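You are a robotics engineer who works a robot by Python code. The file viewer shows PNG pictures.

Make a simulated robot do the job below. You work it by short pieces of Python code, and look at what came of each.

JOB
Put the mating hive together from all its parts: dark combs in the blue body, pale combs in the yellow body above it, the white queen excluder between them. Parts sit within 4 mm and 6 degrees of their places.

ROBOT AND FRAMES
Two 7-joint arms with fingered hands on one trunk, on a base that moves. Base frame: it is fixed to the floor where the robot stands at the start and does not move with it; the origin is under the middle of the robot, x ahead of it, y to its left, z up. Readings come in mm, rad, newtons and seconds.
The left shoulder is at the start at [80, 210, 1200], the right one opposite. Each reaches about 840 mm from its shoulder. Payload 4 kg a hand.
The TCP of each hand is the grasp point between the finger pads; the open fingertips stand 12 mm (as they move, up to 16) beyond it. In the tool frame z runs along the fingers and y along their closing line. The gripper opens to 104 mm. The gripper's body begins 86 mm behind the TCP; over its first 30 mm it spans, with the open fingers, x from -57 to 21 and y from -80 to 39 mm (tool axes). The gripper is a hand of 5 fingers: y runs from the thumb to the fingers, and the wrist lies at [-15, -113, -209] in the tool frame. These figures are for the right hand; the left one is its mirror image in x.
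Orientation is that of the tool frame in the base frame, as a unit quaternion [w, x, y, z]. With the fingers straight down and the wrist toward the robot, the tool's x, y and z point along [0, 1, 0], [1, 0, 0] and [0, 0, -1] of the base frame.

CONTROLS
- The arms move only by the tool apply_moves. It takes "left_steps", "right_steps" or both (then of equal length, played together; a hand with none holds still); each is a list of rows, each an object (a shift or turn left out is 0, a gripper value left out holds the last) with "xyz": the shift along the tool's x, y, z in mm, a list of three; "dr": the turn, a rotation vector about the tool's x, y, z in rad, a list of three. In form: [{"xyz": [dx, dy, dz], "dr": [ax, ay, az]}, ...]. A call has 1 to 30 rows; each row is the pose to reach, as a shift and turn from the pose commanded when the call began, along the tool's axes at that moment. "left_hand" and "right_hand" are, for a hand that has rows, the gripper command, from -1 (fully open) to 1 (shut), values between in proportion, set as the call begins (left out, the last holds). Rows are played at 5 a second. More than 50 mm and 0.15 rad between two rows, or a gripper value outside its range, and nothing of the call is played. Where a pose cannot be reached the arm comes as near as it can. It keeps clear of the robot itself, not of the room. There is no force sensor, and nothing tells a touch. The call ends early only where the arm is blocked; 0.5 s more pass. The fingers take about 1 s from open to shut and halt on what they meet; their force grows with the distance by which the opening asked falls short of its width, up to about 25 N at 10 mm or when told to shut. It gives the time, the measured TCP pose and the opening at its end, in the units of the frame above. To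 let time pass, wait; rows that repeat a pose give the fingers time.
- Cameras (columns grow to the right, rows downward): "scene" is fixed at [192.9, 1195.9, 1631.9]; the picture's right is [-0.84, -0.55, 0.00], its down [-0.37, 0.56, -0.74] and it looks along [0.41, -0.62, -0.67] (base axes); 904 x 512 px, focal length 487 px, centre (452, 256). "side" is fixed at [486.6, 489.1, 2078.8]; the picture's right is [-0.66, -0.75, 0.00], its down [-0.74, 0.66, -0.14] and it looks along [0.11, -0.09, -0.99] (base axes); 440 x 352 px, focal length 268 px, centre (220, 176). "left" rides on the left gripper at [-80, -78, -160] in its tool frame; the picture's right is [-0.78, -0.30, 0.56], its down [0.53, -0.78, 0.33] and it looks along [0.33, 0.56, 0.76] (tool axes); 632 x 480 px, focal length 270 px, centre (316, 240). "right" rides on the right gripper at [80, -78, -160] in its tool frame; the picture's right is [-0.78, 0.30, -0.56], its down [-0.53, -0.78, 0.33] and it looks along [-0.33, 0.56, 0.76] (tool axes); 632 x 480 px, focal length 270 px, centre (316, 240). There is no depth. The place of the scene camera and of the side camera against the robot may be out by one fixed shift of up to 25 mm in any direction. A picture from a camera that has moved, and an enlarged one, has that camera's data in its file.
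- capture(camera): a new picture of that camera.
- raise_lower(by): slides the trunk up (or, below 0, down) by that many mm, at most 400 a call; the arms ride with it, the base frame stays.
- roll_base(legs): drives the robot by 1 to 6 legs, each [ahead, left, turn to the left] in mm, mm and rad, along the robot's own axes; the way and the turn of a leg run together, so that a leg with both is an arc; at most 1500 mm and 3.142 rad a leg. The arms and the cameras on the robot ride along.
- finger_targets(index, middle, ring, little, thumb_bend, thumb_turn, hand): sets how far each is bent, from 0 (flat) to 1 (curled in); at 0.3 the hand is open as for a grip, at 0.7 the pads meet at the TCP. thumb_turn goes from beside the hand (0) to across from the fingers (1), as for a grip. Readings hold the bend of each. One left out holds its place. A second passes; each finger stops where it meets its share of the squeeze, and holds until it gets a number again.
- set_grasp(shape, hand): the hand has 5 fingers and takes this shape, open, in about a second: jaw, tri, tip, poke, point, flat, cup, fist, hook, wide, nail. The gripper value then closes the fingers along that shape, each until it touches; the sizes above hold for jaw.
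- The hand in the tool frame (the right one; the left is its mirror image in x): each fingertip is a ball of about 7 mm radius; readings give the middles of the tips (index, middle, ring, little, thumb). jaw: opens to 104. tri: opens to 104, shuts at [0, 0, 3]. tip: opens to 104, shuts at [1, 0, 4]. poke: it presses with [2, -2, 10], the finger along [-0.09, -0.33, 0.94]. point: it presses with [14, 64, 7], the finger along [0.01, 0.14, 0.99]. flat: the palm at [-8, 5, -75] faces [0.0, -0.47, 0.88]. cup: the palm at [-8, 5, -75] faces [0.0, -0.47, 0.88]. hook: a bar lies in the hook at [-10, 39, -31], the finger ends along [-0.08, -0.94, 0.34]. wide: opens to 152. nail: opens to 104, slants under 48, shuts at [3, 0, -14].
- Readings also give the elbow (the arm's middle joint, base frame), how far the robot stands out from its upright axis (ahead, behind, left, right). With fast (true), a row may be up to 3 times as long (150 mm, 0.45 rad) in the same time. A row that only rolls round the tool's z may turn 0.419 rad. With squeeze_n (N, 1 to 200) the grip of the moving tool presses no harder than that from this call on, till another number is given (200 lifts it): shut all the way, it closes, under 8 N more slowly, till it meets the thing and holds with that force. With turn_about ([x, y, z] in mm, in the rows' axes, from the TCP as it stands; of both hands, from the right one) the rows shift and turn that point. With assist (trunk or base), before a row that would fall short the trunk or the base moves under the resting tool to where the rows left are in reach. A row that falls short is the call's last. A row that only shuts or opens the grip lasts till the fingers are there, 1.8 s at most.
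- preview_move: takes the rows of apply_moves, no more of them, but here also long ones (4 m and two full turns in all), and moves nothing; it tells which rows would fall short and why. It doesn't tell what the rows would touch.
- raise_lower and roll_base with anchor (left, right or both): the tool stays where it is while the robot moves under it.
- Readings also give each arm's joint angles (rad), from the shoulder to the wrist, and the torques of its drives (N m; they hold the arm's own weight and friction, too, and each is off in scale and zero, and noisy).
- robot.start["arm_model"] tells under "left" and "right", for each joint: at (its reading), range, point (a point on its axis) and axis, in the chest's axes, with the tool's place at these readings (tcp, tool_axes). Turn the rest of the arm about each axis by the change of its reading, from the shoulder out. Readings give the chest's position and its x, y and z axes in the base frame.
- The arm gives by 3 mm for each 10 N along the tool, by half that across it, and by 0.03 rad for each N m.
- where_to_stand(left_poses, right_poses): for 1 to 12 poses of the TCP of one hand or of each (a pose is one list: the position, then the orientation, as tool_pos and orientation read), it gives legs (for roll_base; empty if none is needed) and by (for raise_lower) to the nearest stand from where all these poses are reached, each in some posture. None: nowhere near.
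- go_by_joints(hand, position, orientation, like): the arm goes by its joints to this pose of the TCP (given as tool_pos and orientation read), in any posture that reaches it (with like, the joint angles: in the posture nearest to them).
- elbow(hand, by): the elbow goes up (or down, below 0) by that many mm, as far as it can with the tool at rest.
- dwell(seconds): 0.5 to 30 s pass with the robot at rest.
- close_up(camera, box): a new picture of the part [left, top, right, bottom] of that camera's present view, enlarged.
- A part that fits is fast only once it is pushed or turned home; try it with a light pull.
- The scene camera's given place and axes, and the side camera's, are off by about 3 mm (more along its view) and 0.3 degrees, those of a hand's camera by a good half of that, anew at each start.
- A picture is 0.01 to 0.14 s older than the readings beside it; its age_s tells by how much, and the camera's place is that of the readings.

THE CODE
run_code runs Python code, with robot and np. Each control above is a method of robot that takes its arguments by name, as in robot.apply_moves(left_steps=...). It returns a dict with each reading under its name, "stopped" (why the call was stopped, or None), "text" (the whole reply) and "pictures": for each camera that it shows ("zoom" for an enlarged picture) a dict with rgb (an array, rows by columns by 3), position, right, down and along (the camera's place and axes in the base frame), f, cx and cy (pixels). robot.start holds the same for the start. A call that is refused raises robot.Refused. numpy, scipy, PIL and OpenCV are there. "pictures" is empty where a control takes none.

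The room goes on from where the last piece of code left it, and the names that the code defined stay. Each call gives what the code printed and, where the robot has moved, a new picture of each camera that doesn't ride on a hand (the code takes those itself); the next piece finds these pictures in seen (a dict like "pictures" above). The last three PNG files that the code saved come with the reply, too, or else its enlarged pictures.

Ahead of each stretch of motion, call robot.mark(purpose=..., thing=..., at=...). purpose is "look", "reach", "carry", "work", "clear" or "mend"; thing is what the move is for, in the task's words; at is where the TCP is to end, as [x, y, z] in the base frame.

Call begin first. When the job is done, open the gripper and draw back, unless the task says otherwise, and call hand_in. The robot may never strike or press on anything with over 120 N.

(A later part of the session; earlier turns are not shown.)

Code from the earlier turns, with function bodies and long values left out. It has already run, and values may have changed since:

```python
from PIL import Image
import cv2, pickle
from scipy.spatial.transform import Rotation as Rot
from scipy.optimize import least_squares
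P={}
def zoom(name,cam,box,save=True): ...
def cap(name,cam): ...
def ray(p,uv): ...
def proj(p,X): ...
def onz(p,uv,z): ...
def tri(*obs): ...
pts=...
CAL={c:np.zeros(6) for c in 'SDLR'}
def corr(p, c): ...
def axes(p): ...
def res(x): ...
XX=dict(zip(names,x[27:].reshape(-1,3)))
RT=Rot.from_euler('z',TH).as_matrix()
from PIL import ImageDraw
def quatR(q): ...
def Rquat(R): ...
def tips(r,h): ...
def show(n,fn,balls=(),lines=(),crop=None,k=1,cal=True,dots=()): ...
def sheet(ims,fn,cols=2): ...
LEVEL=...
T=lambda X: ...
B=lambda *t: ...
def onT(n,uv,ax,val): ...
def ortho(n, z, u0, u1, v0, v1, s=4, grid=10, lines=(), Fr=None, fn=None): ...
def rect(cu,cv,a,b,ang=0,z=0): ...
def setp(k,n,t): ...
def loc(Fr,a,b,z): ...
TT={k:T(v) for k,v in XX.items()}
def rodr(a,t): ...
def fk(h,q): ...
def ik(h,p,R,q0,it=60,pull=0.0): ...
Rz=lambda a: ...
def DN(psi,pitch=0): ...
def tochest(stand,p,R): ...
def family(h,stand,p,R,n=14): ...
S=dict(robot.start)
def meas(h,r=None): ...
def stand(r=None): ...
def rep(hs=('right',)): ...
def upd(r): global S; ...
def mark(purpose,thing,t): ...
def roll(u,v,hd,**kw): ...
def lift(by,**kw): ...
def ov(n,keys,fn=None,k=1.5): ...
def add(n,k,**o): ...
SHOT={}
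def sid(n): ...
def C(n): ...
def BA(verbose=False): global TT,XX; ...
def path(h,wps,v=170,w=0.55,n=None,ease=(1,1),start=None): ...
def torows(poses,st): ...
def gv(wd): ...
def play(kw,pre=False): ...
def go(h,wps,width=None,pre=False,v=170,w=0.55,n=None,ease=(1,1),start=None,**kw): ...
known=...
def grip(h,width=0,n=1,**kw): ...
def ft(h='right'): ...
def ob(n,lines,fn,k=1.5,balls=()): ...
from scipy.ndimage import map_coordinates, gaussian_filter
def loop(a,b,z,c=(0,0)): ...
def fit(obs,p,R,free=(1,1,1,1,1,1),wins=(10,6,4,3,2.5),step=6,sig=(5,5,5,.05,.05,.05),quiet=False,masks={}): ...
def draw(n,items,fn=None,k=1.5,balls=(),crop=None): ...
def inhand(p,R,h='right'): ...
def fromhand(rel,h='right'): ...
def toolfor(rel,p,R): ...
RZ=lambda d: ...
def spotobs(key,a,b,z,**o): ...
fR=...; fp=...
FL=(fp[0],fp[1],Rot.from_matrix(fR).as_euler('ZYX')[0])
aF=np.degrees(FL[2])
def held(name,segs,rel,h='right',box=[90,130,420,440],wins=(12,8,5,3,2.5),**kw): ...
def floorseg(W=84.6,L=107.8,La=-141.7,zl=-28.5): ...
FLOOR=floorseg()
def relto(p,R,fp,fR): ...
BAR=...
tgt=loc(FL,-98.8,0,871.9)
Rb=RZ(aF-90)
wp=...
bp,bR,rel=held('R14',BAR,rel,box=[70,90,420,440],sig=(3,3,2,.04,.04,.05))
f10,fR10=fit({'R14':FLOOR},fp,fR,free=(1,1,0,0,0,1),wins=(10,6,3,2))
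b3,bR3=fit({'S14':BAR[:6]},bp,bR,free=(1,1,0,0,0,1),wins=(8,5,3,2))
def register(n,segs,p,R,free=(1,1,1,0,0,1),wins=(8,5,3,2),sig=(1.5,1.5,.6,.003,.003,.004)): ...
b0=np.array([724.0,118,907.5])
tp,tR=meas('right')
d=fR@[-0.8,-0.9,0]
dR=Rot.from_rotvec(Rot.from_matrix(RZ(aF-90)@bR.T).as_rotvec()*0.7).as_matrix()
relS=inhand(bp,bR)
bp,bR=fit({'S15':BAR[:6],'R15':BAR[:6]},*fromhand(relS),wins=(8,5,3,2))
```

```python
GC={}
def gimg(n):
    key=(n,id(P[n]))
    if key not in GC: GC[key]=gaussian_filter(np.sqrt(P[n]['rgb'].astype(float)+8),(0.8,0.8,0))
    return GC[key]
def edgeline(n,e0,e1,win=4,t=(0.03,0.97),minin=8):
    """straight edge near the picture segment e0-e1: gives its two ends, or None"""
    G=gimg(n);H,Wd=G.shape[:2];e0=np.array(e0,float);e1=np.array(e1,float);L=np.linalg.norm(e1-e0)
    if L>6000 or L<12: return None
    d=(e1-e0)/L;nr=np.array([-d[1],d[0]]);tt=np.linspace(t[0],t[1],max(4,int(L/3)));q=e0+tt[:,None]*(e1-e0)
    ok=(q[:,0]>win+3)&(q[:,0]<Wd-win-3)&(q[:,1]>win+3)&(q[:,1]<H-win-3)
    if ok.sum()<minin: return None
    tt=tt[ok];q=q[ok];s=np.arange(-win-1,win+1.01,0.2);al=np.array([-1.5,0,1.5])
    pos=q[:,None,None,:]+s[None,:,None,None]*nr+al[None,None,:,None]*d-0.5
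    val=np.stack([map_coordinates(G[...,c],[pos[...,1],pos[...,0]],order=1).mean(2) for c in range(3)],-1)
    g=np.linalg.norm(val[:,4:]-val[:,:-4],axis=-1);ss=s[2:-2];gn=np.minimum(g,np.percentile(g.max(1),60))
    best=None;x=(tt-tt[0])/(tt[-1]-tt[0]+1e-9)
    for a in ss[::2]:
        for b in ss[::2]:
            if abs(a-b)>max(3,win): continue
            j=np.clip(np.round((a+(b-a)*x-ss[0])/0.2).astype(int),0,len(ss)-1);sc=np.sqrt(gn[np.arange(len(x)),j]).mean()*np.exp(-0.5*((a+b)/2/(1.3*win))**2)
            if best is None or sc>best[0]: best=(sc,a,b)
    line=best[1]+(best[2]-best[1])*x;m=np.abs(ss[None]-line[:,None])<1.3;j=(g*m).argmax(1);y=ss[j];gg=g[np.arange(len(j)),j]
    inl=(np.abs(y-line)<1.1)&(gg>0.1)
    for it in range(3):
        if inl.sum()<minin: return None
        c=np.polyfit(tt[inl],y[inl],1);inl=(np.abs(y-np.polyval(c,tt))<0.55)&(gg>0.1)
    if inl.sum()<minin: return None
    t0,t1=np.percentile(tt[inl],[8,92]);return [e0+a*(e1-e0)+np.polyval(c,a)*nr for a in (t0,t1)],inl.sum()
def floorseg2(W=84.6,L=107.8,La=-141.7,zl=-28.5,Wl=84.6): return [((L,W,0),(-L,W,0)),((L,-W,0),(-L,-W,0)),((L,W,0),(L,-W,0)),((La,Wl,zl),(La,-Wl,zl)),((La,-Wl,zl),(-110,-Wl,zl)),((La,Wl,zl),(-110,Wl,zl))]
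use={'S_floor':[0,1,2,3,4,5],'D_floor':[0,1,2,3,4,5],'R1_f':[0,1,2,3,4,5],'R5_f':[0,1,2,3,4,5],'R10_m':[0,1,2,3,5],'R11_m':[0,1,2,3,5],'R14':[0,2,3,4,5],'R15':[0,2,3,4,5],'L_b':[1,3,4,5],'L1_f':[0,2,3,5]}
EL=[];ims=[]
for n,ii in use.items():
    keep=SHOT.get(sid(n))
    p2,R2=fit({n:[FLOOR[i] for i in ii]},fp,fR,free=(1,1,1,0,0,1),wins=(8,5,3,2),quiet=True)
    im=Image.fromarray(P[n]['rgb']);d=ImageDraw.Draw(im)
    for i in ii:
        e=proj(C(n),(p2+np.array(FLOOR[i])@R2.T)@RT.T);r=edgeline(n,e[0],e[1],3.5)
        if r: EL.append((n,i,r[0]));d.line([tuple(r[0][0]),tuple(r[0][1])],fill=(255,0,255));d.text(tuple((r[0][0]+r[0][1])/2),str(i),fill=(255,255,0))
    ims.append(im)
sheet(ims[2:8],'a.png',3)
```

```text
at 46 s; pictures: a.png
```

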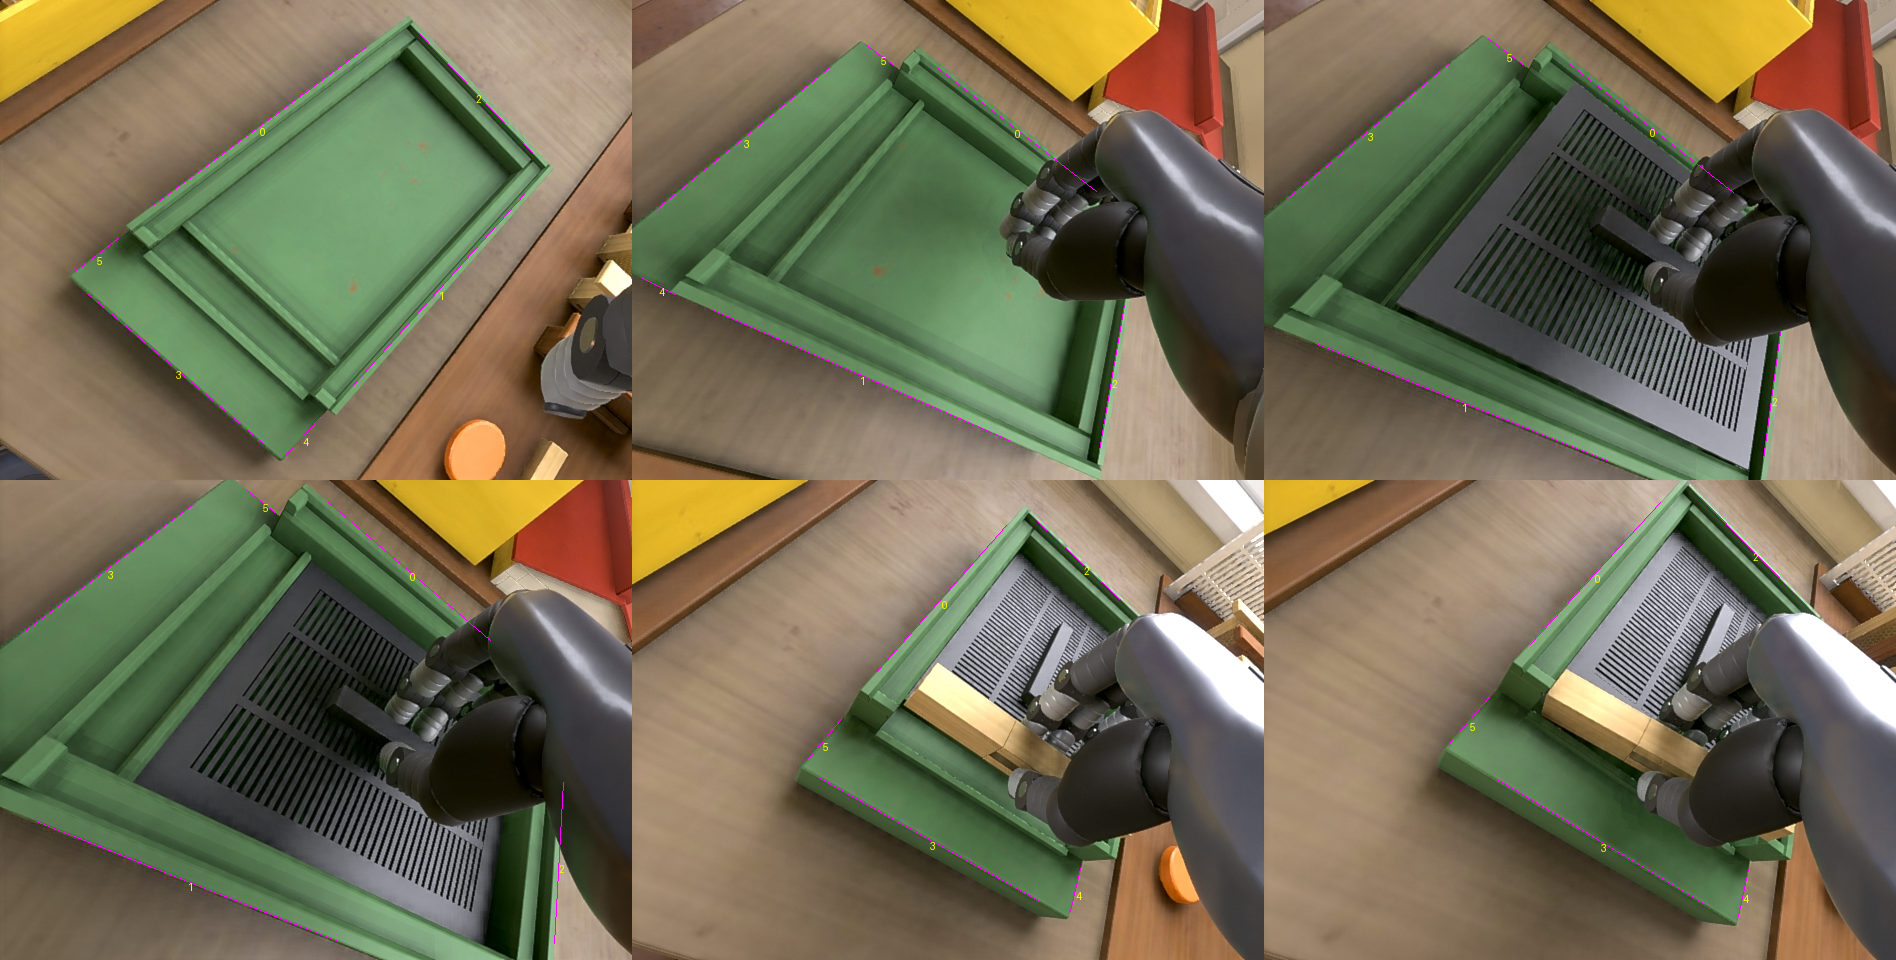

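```python
OBJ={'floor':dict(x=np.array([fp[0],fp[1],fp[2],FL[2],84.6,107.8,-141.7,-28.5,84.6]),segs=lambda d:floorseg2(*d))}
ELS=[('floor',n,i,q) for n,i,q in EL]
def addedges(name,n,ii,win=3.5,reg=True,free=(1,1,1,0,0,1)):
    o=OBJ[name];segs=o['segs'](o['x'][4:]);p2,R2=o['x'][:3],Rz(o['x'][3])
    if reg: p2,R2=fit({n:[segs[i] for i in ii]},p2,R2,free=free,wins=(6,4,3,2),quiet=True)
    im=Image.fromarray(P[n]['rgb']);d=ImageDraw.Draw(im)
    for i in ii:
        e=proj(C(n),(p2+np.array(segs[i],float)@R2.T)@RT.T);r=edgeline(n,e[0],e[1],win)
        if r: ELS.append((name,n,i,r[0]));d.line([tuple(r[0][0]),tuple(r[0][1])],fill=(255,0,255));d.text(tuple((r[0][0]+r[0][1])/2),str(i),fill=(255,255,0))
    return im
OBJ['mesh1']=dict(x=np.array([722.3,-278.3,832.3,np.radians(-10.3),132,172]),segs=lambda d:loop(d[0],d[1],0))
OBJ['mesh2']=dict(x=np.array([723,-238,832.3,np.radians(-0.9),132,172]),segs=lambda d:loop(d[0],d[1],0))
ims=[addedges('mesh1','S_mesh',[0,1,2]),addedges('mesh1','D_mesh',[0,1,2,3]),addedges('mesh1','R2_m',[0,1,2,3]),addedges('mesh1','R_a',[0,1,3]),addedges('mesh1','L_a',[0,1]),addedges('mesh2','S6',[0,1,2]),addedges('mesh2','D6',[0,1,2]),addedges('mesh2','R7_m',[0,1,2,3])]
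OBJ['yel']=dict(x=np.array([751.1,400.4,947,0,216,170]),segs=lambda d:loop(d[0],d[1],0))
OBJ['blue']=dict(x=np.array([750.8,606,947,0,216,170]),segs=lambda d:loop(d[0],d[1],0))
ims+=[addedges('yel','S_yel',[0,1,2,3],2.5),addedges('yel','D_yel',[0,1,2,3],2.5),addedges('yel','L1_b',[0,1,3],2.5),addedges('blue','S_blue',[0,1,2,3],2.5),addedges('blue','D_blue',[0,1,2,3],2.5)]
def BA(ss=(0.8,0.0016),verbose=False):
    global XX,TT
    names=list(pts)
    X0=np.array([tri(*[(C(n),uv) for n,uv in pts[k].items()])[0] for k in names])
    pics=sorted(set(n for k in names for n in pts[k])|set(k[0] for k in known)|set(e[1] for e in ELS))
    shots=sorted(set(sid(n) for n in pics if n[0] in 'LR'));ns=len(shots);o=27+6*ns;o2=o+3*len(names)
    si={n:shots.index(sid(n)) for n in pics if n[0] in 'LR'}
    byp={n:(np.array([i for i,k in enumerate(names) if n in pts[k]],int),np.array([pts[k][n] for k in names if n in pts[k]],float)) for n in pics}
    A0={}
    for n in pics:
        U,_,Vt=np.linalg.svd(axes(P[n]));A0[n]=U@Vt
    lev=[[names.index(g) for g in grp] for grp in LEVEL];oi={};c=o2
    for k,v in OBJ.items(): oi[k]=slice(c,c+len(v['x']));c+=len(v['x'])
    def res(x,parts=False):
        cal={c:x[6*i:6*i+6] for i,c in enumerate('SDLR')};sh=x[24:27];X=x[o:o2].reshape(-1,3);r=[];sx=x[27:o].reshape(-1,6);cam={}
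        cs=np.array([cal[n[0]]+(sx[si[n]] if n in si else 0) for n in pics]);Ms=Rot.from_rotvec(cs[:,3:]).as_matrix()
        for n,c,M in zip(pics,cs,Ms): cam[n]=(P[n]['position']+A0[n]@c[:3],A0[n]@M)
        def pr(n,Y):
            p=P[n];d=(Y-cam[n][0])@cam[n][1];return p['f']*d[...,:2]/d[...,2:]+[p['cx'],p['cy']]
        W={k:(x[oi[k]][:3]+np.array(v['segs'](x[oi[k]][4:]),float)@rodr([0,0,1],x[oi[k]][3]).T)@RT.T for k,v in OBJ.items()};er=[]
        for k,n,i,q in ELS:
            d=(W[k][i]-cam[n][0])@cam[n][1];l=np.cross(d[0],d[1]);p=P[n];l=l/np.linalg.norm(l[:2])
            er.append([(l[0]*(a[0]-p['cx'])+l[1]*(a[1]-p['cy'])+l[2]*p['f']) for a in q])
        er=np.array(er)
        if parts: return er
        r.append(er.ravel()/0.5)
        for n in pics:
            i,uv=byp[n]
            if len(i): r.append((pr(n,X[i])-uv).ravel()/1.3)
        for n,Xk,uv,sg in known: r.append((pr(n,Xk)-uv)/(sg*1.5))
        for c,n in (('S','scene0'),('D','side0')):
            r+=[(cal[c][:3]-axes(P[n]).T@sh)/np.array([2,2,5]),cal[c][3:]/0.0035]
        for c in 'LR': r+=[cal[c][:3]/np.array([1.2,1.2,3]),cal[c][3:]/0.002]
        r+=[sh/14,(sx/np.array([ss[0]]*3+[ss[1]]*3)).ravel()]
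        for g in lev: r.append((X[g,2]-X[g,2].mean())/0.6)
        for a,b in (('mesh1','mesh2'),('yel','blue')): r.append((x[oi[a]][[2,4,5]]-x[oi[b]][[2,4,5]])/0.1)
        return np.concatenate(r)
    s=least_squares(res,np.r_[np.concatenate([CAL[c] for c in 'SDLR']),8,0,4,np.zeros(6*ns),X0.ravel(),np.concatenate([v['x'] for v in OBJ.values()])],loss='soft_l1',x_scale='jac',f_scale=1.2,max_nfev=20)
    x=s.x
    for i,c in enumerate('SDLR'): CAL[c]=x[6*i:6*i+6];print(c,CAL[c][:3],np.degrees(CAL[c][3:]))
    for i,k in enumerate(shots): SHOT[k]=x[27+6*i:33+6*i]
    XX=dict(zip(names,x[o:o2].reshape(-1,3)));TT={k:T(v) for k,v in XX.items()}
    for k in OBJ: OBJ[k]['x']=x[oi[k]];print(k,x[oi[k]],np.degrees(x[oi[k]][3]))
    er=res(x,True);print('big edges',[(e[0],e[1],e[2],np.round(a,1).tolist()) for e,a in zip(ELS,er) if np.abs(a).max()>0.9])
    for k in shots:
        n=[n for n in pics if sid(n)==k][0];print('  shot',n,np.round(RT.T@A0[n]@SHOT[k][:3],1),np.round(RT.T@A0[n]@SHOT[k][3:]*1000,1))
    if verbose: print({k:v.tolist() for k,v in TT.items()})
import time;t0=time.time();BA(verbose=True);print(time.time()-t0)
```

```text
S [ -6.133 -11.411   4.845] [-0.117  0.085 -0.206]
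D [-2.81  -9.607 -0.044] [ 0.099 -0.04   0.008]
L [-1.144 -0.224 -3.121] [ 0.136  0.045 -0.11 ]
R [1.555 0.287 4.812] [-0.078  0.012 -0.011]
floor [ 830.996  115.07   878.249   -0.052   84.312   97.933 -149.126  -28.9     84.38 ] -2.9699458305282938
mesh1 [ 722.744 -278.452  832.023   -0.177  132.268  172.157] -10.162616206382017
mesh2 [ 723.106 -237.128  832.016   -0.016  132.254  172.152] -0.9125384425589979
yel [751.446 399.798 946.122   0.003 216.286 170.252] 0.17467505525070992
blue [750.933 605.705 946.12    0.003 216.298 170.246] 0.17302745008405893
big edges [('floor', 'S_floor', 1, [-2.0, -2.1]), ('floor', 'S_floor', 2, [-6.8, -5.7]), ('floor', 'D_floor', 1, [3.0, 3.4]), ('floor', 'D_floor', 2, [1.1, 1.5]), ('floor', 'R1_f', 1, [2.4, 4.1]), ('floor', 'R1_f', 3, [1.0, -0.4]), ('floor', 'R5_f', 0, [-1.8, -2.5]), ('floor', 'R5_f', 4, [-1.1, 0.4]), ('floor', 'R10_m', 0, [-1.6, -2.3]), ('floor', 'R10_m', 5, [-1.1, -0.8]), ('floor', 'R11_m', 5, [0.8, 1.2]), ('floor', 'L_b', 1, [-1.2, -0.1]), ('mesh1', 'D_mesh', 3, [-1.3, -1.2])]
  shot L_a [0.2 0.2 0. ] [ 0.2  0.2 -0.6]
  shot L1_b [-0.  -0.1  0.4] [-1.4 -2.   1.3]
  shot R_a [ 0.4 -0.4 -0.4] [0.6 1.1 0. ]
  shot R14 [ 0.1 -1.  -0.5] [-0.1 -0.  -2.5]
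  shot R15 [-0.3  0.4  0.8] [-0.  -0.9 -0.4]
  shot R1_f [ 0.2 -0.1  0.7] [-0.2 -1.3 -1. ]
  shot R7_m [-0.3  0.  -0.5] [0.  0.8 0.4]
  shot R11_m [-0.3 -0.1 -1.4] [1.1 2.1 0.6]
  shot R10_m [-0.9 -0.2  1.6] [-0.3 -1.2  1.8]
  shot R5_f [ 0.7 -0.5  0.5] [-1.3 -1.2  0.5]
  shot R2_m [ 0.6  0.1 -0.5] [0.2 0.1 0.4]
{'trayFL': [639.0, -17.8, 828.2], 'mesh_bl': [802.4, -205.4, 831.6], 'mesh_br': [771.6, -374.5, 831.8], 'mesh_fr': [643.3, -351.3, 832.3], 'mesh_fl': [673.2, -182.6, 832.1], 'hole': [1095.6, -333.3, 905.6], 'plug': [744.2, -71.0, 845.2], 'fl_BR': [926.9, 24.8, 878.4], 'fl_FR': [711.5, 36.6, 878.4], 'fl_BL': [936.3, 193.3, 878.1], 'fl_FL': [720.8, 205.2, 878.4], 'bl_BR': [859.2, 521.4, 946.5], 'bl_FR': [643.1, 521.0, 946.5], 'bl_FL': [643.0, 690.7, 946.4], 'bl_BL': [859.1, 691.0, 946.2], 'ye_BR': [859.4, 315.5, 946.5], 'ye_FR': [643.6, 315.0, 946.6], 'ye_FL': [643.3, 484.7, 946.2], 'ye_BL': [859.5, 485.3, 946.3], 'roof_BL': [1075.7, 567.3, 865.6], 'roof_BR': [1082.0, 322.5, 865.7], 'ridge_L': [973.9, 558.5, 922.0], 'ridge_R': [979.4, 326.6, 922.1], 'exc_TL': [1099.3, -21.0, 982.7], 'exc_TR': [1099.1, -222.1, 982.6], 'cr_TL': [1098.8, -231.8, 982.9], 'cr_TR': [1100.1, -434.0, 983.2], 'bar_back': [779.8, -123.6, 848.9], 'bar_front': [647.4, -122.8, 849.4], 'c1_L': [833.6, -50.2, 915.2], 'c1_R': [834.0, -202.9, 915.8], 'c6_L': [833.7, -248.9, 915.8], 'c6_R': [833.9, -403.2, 915.6], 'trayBL': [1138.0, -15.7, 828.3], 'trayFR': [639.1, -435.6, 828.0], 'spot': [773.3, 78.5, 850.2], 'spot2': [853.8, 99.1, 850.2], 'spot3': [746.9, 153.3, 850.3], 'landL': [686.6, 206.2, 850.3]}
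25.097013473510742
at 46 s; pictures: none, as the robot has not moved
```

```python
def showEL(name,n,k=2,crop=None):
    im=Image.fromarray(P[n]['rgb']);im=im.resize((im.width*k,im.height*k),Image.BICUBIC);d=ImageDraw.Draw(im)
    o=OBJ[name];W=(o['x'][:3]+np.array(o['segs'](o['x'][4:]),float)@Rz(o['x'][3]).T)@RT.T
    for a,b,i,q in ELS:
        if a==name and b==n:
            for t in np.linspace(0,1,14):
                u=(q[0]+t*(q[1]-q[0]))*k;d.ellipse([u[0]-1.5,u[1]-1.5,u[0]+1.5,u[1]+1.5],fill=(255,0,255))
            e=proj(C(n),W[i])*k
            for t in np.linspace(0,1,25):
                u=e[0]+t*(e[1]-e[0]);d.ellipse([u[0]-1,u[1]-1,u[0]+1,u[1]+1],fill=(255,255,0))
    return im
showEL('floor','S_floor').save('a.png');showEL('floor','R1_f').save('d.png')
```

```text
at 46 s; pictures: a.png, d.png
```

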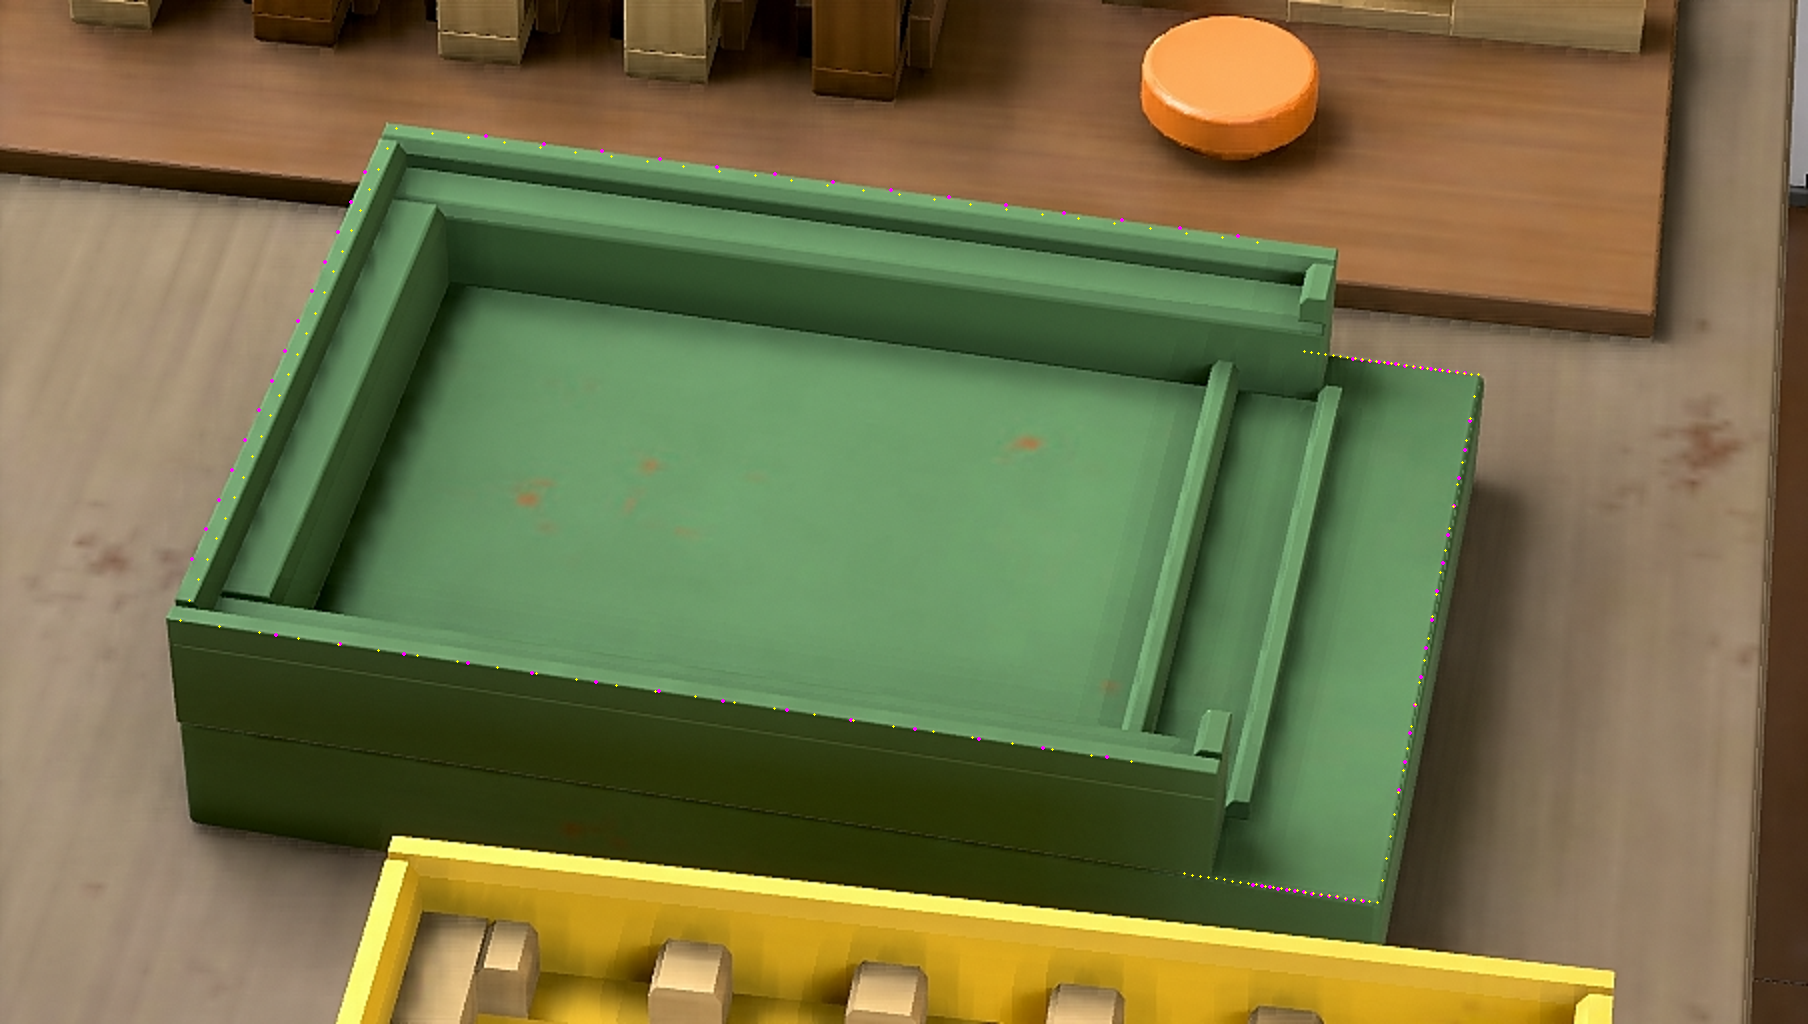

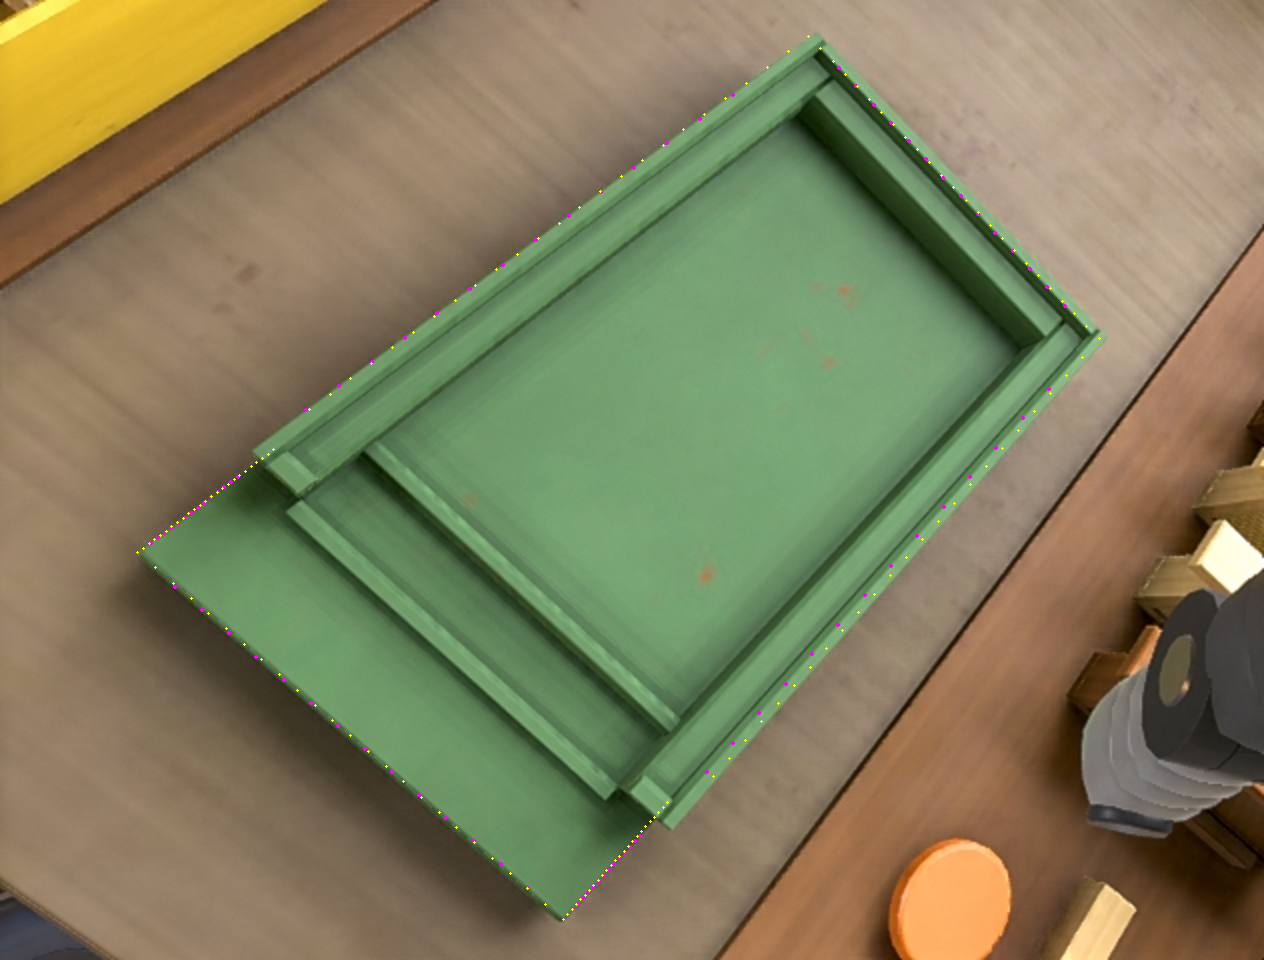

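```python
GC={}
def gimg(n):
    key=(n,id(P[n]))
    if key not in GC:
        I=gaussian_filter(P[n]['rgb'].astype(float),(0.7,0.7,0))+10
        GC[key]=np.stack([1.3*np.sqrt(I.mean(2)),16*np.log(I[...,1]/I[...,0]),9*np.log(I[...,2]/I[...,1])],-1)
    return GC[key]
def fit(obs,p,R,free=(1,1,1,1,1,1),wins=(10,6,4,3,2.5),step=6,sig=(5,5,5,.05,.05,.05),quiet=False,masks={}):
    p0=np.array(p,float);R0=R.copy();x=np.zeros(6);fr=np.array(free,bool)
    G={n:gimg(n) for n in obs};Cs={n:C(n) for n in obs}
    def W(x,A): return (p0+x[:3]+A@(Rot.from_rotvec(x[3:]).as_matrix()@R0).T)@RT.T
    for win in wins:
        D=[]
        for n,segs in obs.items():
            H,Wd=G[n].shape[:2];AA=[];QQ=[];NN=[]
            for a,b in segs:
                a=np.array(a,float);b=np.array(b,float);e=proj(Cs[n],W(x,np.array([a,b])));L=np.linalg.norm(e[1]-e[0])
                if L<8 or L>5000: continue
                t=np.linspace(0.04,0.96,max(5,int(L/step)));A=a+t[:,None]*(b-a);q=proj(Cs[n],W(x,A));d=(e[1]-e[0])/L;nr=np.array([-d[1],d[0]])
                ok=(q[:,0]>win+3)&(q[:,0]<Wd-win-3)&(q[:,1]>win+3)&(q[:,1]<H-win-3)
                if n[0] in 'LR':
                    nat=(q-[P[n]['cx'],P[n]['cy']])*269.8/P[n]['f']+[316,240]
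                    if n[0]=='L': nat[:,0]=632-nat[:,0]
                    ok&=HM[np.clip(nat[:,1],0,479).astype(int),np.clip(nat[:,0],0,631).astype(int)]==0
                if not ok.any(): continue
                A=A[ok];q=q[ok];s=np.arange(-win-1,win+1.01,0.25);al=np.array([-3,-1.5,0,1.5,3])
                pos=q[:,None,None,:]+s[None,:,None,None]*nr+al[None,None,:,None]*d-0.5
                val=np.stack([map_coordinates(G[n][...,c],[pos[...,1],pos[...,0]],order=1).mean(2) for c in range(3)],-1)
                g=np.linalg.norm(val[:,4:]-val[:,:-4],axis=-1);ss=s[2:-2]
                pk=np.zeros_like(g,bool);pk[:,1:-1]=(g[:,1:-1]>=g[:,2:])&(g[:,1:-1]>=g[:,:-2])
                sc=np.sqrt(g)*pk*np.exp(-0.5*(ss/(0.8*win))**2);j=sc.argmax(1);good=(g[np.arange(len(j)),j]>0.15)&(sc.max(1)>0)
                AA+=list(A[good]);QQ+=list((q+ss[j][:,None]*nr)[good]);NN+=[nr]*int(good.sum())
            if AA: D.append((n,np.array(AA),np.array(QQ),np.array(NN)))
        fs=max(0.6,win/4);sg=np.array(sig)/4
        def res(y,raw=False):
            z=x.copy();z[fr]=y
            r=np.concatenate([((proj(Cs[n],W(z,A))-Q)*N).sum(1) for n,A,Q,N in D])
            if raw: return r
            return np.r_[np.sign(r)*fs*np.sqrt(np.log1p((r/fs)**2)),z/sg*0.5]
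        s_=least_squares(res,x[fr],x_scale=np.array([1,1,1,.01,.01,.01])[fr]);x[fr]=s_.x
    r=res(x[fr],True);Rn=Rot.from_rotvec(x[3:]).as_matrix()@R0
    if not quiet: print('fit p',np.round(p0+x[:3],1),'yaw,pitch,roll',np.round(Rot.from_matrix(Rn).as_euler('ZYX',degrees=True),2),'d',np.round(x[:3],1),'n',len(r),'in',round(float((np.abs(r)<1).mean()),2),'med',round(float(np.median(np.abs(r))),2))
    return p0+x[:3],Rn
HM=np.zeros((480,632),np.uint8)
cv2.fillPoly(HM,[np.array([(372,184),(415,184),(470,222),(580,300),(632,302),(632,480),(472,480),(474,445),(425,410),(405,352),(345,374),(315,362),(286,348),(286,305),(300,262),(308,232),(335,205)],np.int32)],1)
OBJ['floor']=dict(x=np.array([823.6,115.3,878.5,np.radians(-3.07),84.5,-141.7,-28.5,84.5]),segs=lambda d:floorseg2(d[0],107.8,d[1],d[2],d[3]))
ELS[:]=[e for e in ELS if e[0]!='floor']
ims=[addedges('floor',n,ii,3) for n,ii in use.items()]
BA()
sheet([showEL('floor',n,1) for n in ['R1_f','R5_f','R10_m','R11_m','R14','R15']],'a.png',3)
```

```text
S [ -7.175 -10.041   3.42 ] [-0.056  0.123 -0.163]
D [-4.739 -9.651 -1.   ] [0.088 0.045 0.037]
L [-1.074 -0.399 -3.611] [ 0.144  0.023 -0.095]
R [1.644 0.781 4.22 ] [-0.009  0.084 -0.017]
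floor [ 823.959  115.094  878.399   -0.054   85.256 -142.083  -29.424   84.793] -3.0902859438810704
mesh1 [ 722.402 -278.557  832.602   -0.178  132.344  172.109] -10.179859393976082
mesh2 [ 722.837 -237.119  832.595   -0.016  132.334  172.101] -0.9383432230779708
yel [751.869 400.249 945.665   0.002 216.58  170.556] 0.12573670847849044
blue [751.525 606.504 945.642   0.002 216.585 170.546] 0.11312004029519611
big edges [('mesh1', 'D_mesh', 3, [-1.6, -1.5]), ('floor', 'D_floor', 3, [2.4, 2.3]), ('floor', 'D_floor', 5, [-1.0, -0.6]), ('floor', 'R1_f', 2, [-1.0, -0.8]), ('floor', 'R1_f', 3, [1.1, 0.7]), ('floor', 'R5_f', 0, [0.3, 0.9]), ('floor', 'R5_f', 2, [1.3, 2.0]), ('floor', 'R10_m', 0, [0.2, 1.0]), ('floor', 'R11_m', 2, [-1.6, -0.1]), ('floor', 'R11_m', 5, [0.4, 1.1]), ('floor', 'L1_f', 2, [3.5, 3.6]), ('floor', 'L1_f', 3, [0.1, -1.0])]
  shot L_a [ 0.  -0.2  0. ] [ 0.3  0.2 -0.7]
  shot L1_b [-0.   0.4  0.4] [-1.4 -2.3  1.5]
  shot R_a [ 0.6 -0.4 -0.6] [ 1.   1.6 -0.3]
  shot R14 [-0.7 -0.7 -0. ] [ 0.2 -2.  -1.1]
  shot R15 [-0.6  0.6  1.1] [ 0.7 -3.   0.3]
  shot R1_f [ 0.8  0.1 -1.1] [ 0.4 -0.4  0.9]
  shot R7_m [-0.1  0.2 -0.5] [ 0.3  0.7 -0. ]
  shot R11_m [ 0.6 -0.5 -0.7] [0.7 1.4 0.5]
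  shot R10_m [-0.3 -0.4  2.1] [-2.3 -3.5  2.9]
  shot R5_f [ 0.9 -0.5  0.7] [-3.1 -2.7 -2.4]
  shot R2_m [ 0.6  0.2 -0.5] [ 0.2  0.1 -0. ]
at 46 s; pictures: a.png
```

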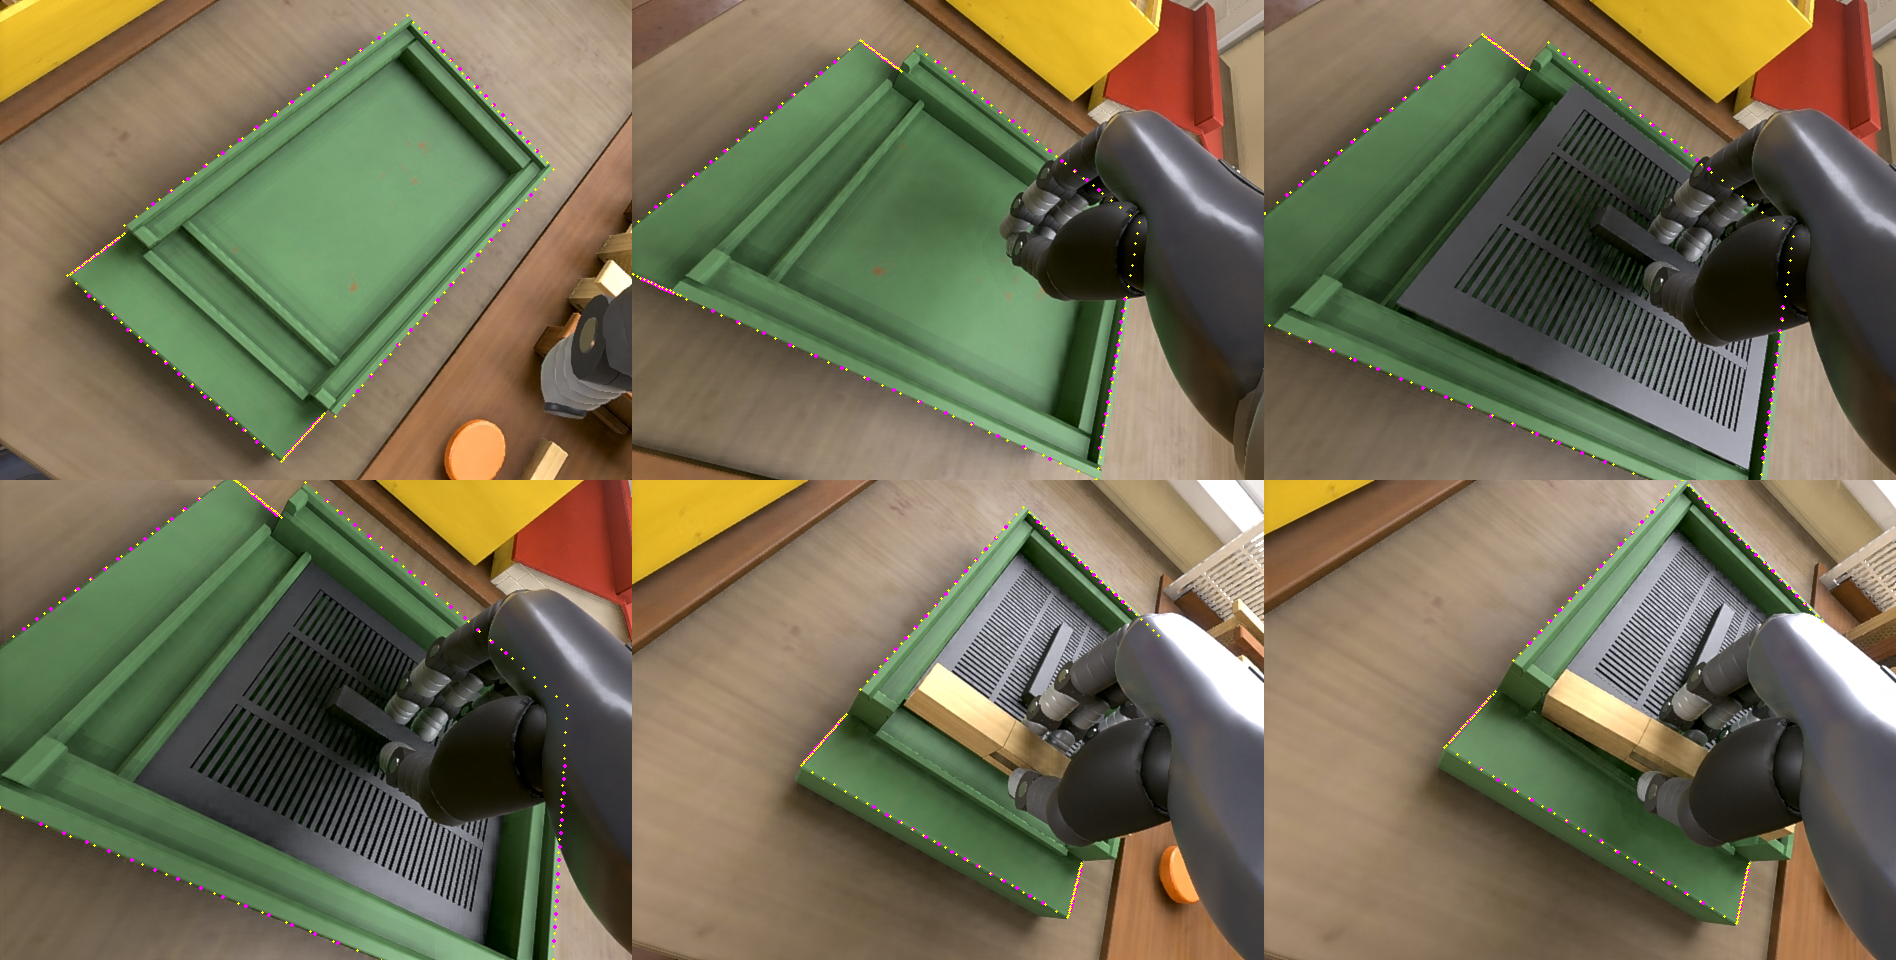

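```python
o=OBJ['floor']['x'];fp=o[:3].copy();fR=Rz(o[3]);FL=(o[0],o[1],o[3]);aF=np.degrees(o[3]);FLOOR=OBJ['floor']['segs'](o[4:])
b14,bR14=fit({'S14':BAR[:6]+BAR[7:8],'R14':BAR},[725,120,908],RZ(-93.3),wins=(8,5,3,2));print('before',relto(b14,bR14,fp,fR))
def pnp(obs,p,R,sig=(20,20,20,1,1,1)):
    def res(x):
        Rn=Rot.from_rotvec(x[3:]).as_matrix()@R
        return np.r_[np.concatenate([proj(C(n),B(p+x[:3]+Rn@np.array(a,float)))-np.array(uv) for n,a,uv in obs]),x/np.array(sig)]
    s=least_squares(res,np.zeros(6),loss='soft_l1');print('pnp res',np.round(s.fun[:-6],1));return p+s.x[:3],Rot.from_rotvec(s.x[3:]).as_matrix()@R
c=lambda x,y:(350+x/2,120+y/2)
bp,bR=pnp([('R15',(-66,8.5,0),(458/1.5,283/1.5)),('R15',(-66,-8.5,0),(428/1.5,317/1.5)),('R15',(-66,-8.5,-21.3),(417/1.5,352/1.5)),('S15',(-66,8.5,0),c(160,505)),('S15',(66,-8.5,0),c(331,52)),('S15',(-20,8.5,0),c(196,333)),('S15',(-20,-8.5,0),c(270,341)),('S15',(20,8.5,0),c(228,188)),('S15',(20,-8.5,0),c(298,197))],np.array([725,120,880.]),RZ(-93))
bp,bR=fit({'S15':BAR[:6],'R15':BAR},bp,bR,wins=(4,3,2));print(relto(bp,bR,fp,fR))
for a in [(-66,8.5,-21.3),(-66,-8.5,-21.3),(66,8.5,-21.3),(66,-8.5,-21.3),(-66,0,0),(66,0,0)]: print(a,np.round(fR.T@(bp+bR@a-fp),1))
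print('tips',np.round((tips(S,'right')@RT-fp)@fR,1))
zoom('S15b','scene',[468,210,518,285]);zoom('D15','side',[190,165,240,212])
draw('R15',[(BAR,bp,bR)],'a.png');draw('S15b',[(BAR,bp,bR)],'d.png',k=1.6,crop=(250,0,650,512))
```

```text
fit p [725.6 121.3 908.9] yaw,pitch,roll [-92.85  -0.12   0.32] d [0.6 1.3 0.9] n 160 in 0.86 med 0.25
before (array([-98.5,   0.9,  30.5]), array([-89.76,  -0.12,   0.32]))
pnp res [-0.5 -0.4 -0.2  2.1 -0.6  0.4 -1.4 -3.3  0.3 -2.5 -1.1 -1.   0.5 -0.1 -2.   1.9  0.9  2. ]
fit p [725.6 122.5 884.1] yaw,pitch,roll [-93.14 -12.42  -1.54] d [-0.3  1.2  0.9] n 158 in 0.93 med 0.29
(array([-98.6,   2.1,   5.7]), array([-90.05, -12.42,  -1.54]))
(-66, 8.5, -21.3) [-90.6  61.9 -29.5]
(-66, -8.5, -21.3) [-107.6   62.   -29. ]
(66, 8.5, -21.3) [-90.7 -67.   -1.1]
(66, -8.5, -21.3) [-107.7  -66.9   -0.6]
(-66, 0, 0) [-98.6  66.5  -8.5]
(66, 0, 0) [-98.7 -62.4  19.9]
tips [[ -85.     8.9  -12.1]
 [ -85.2   -8.   -12. ]
 [ -84.6  -24.7   -8.2]
 [ -85.5  -40.     4.3]
 [-111.7    0.8  -12.3]]
at 46 s; pictures: a.png, d.png
```

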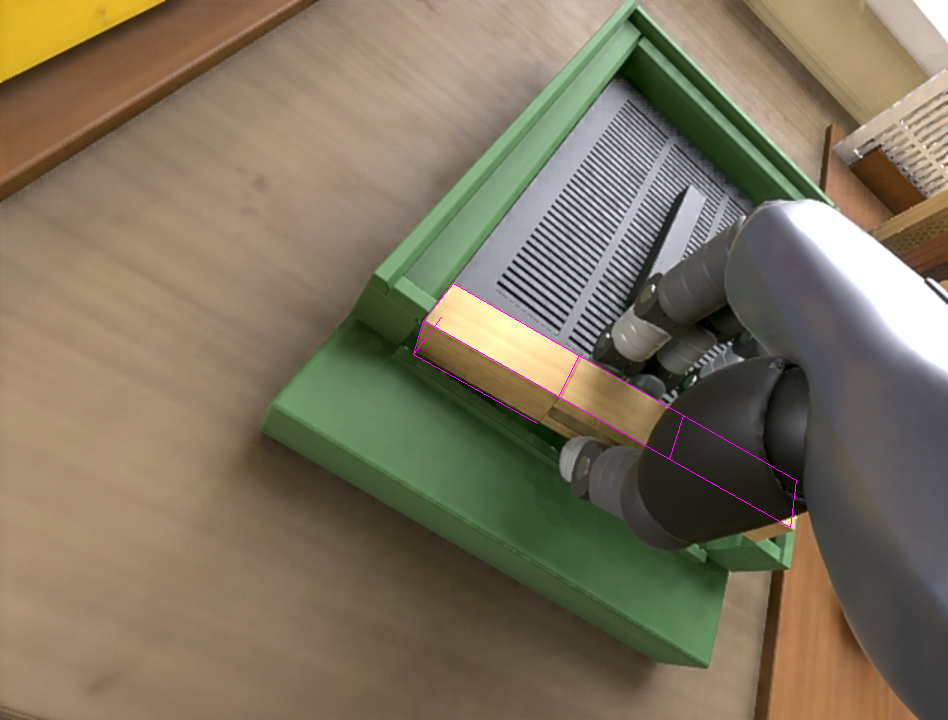

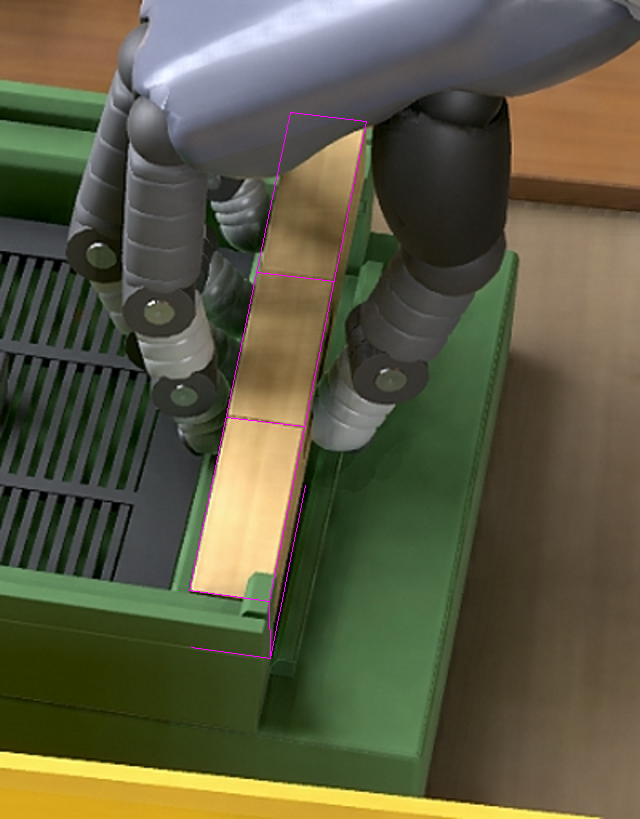

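```python
tp,tR=meas('right')
mark('mend','entrance bar',tp+[0,2,0])
relS=inhand(bp,bR)
piv=bp+bR@[-66,0,-21.3];M=Rot.from_rotvec(fR@[np.radians(2.5),0,0]).as_matrix()
go('right',[(piv+M@(tp-piv)+fR@[0.3,2.2,3.2],M@tR)],n=3);rep();ft()
zoom('R16','right',[70,90,420,440]);zoom('S16','scene',[468,210,518,285])
off=register('R16',[FLOOR[i] for i in (0,2,3,4,5)],fp,fR)
bp,bR=fit({'S16':BAR[:6],'R16':BAR},*fromhand(relS),wins=(8,5,3,2));print(relto(bp,bR,fp,fR))
for a in [(-66,-8.5,-21.3),(66,-8.5,-21.3),(-66,0,0),(66,0,0)]: print(a,np.round(fR.T@(bp+bR@a-fp),1))
draw('R16',[(BAR,bp,bR),(FLOOR,fp,fR)],'a.png');draw('S16',[(FLOOR,fp,fR)],'d.png',k=1.6,crop=(250,0,650,512))
```

```text
rows 3
t 47.0 stopped None stand [ 318.1  -13.3   14.5 1346.8]
  right [727.3 121.6 868. ] x [-0.038  0.998  0.041] y [0.997 0.035 0.062] z [ 0.06   0.043 -0.997] w 7.0 
    q [-0.278, 0.192, -0.653, 1.422, -0.532, -1.267, 1.253] elbow [ 485.8 -185.3 1049.4]
    meas-cmd [-4.2  2.7  1.1] [-0.005  0.003  0.005]
  tips [[5.7, 10.0, 4.5], [-10.7, 10.3, 3.3], [-28.2, 8.7, 0.8], [-41.9, 7.1, -11.4], [-0.2, -17.4, 2.8]] [0.66, 0.68, 0.69, 0.71, 0.65, 1.0]
fit p [823.5 115.1 877.7] yaw,pitch,roll [-3.09  0.    0.  ] d [-0.5  0.  -0.7] n 152 in 0.79 med 0.21
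fit p [724.9 122.5 883.2] yaw,pitch,roll [-93.41 -11.68  -0.49] d [0.6 1.2 1. ] n 190 in 0.85 med 0.45
(array([-99.3,   2. ,   4.8]), array([-90.32, -11.68,  -0.49]))
(-66, -8.5, -21.3) [-107.7   62.4  -29.3]
(66, -8.5, -21.3) [-108.4  -66.8   -2.6]
(-66, 0, 0) [-98.9  66.7  -8.6]
(66, 0, 0) [-99.7 -62.6  18.2]
at 47 s; pictures: scene, side, a.png, d.png
```

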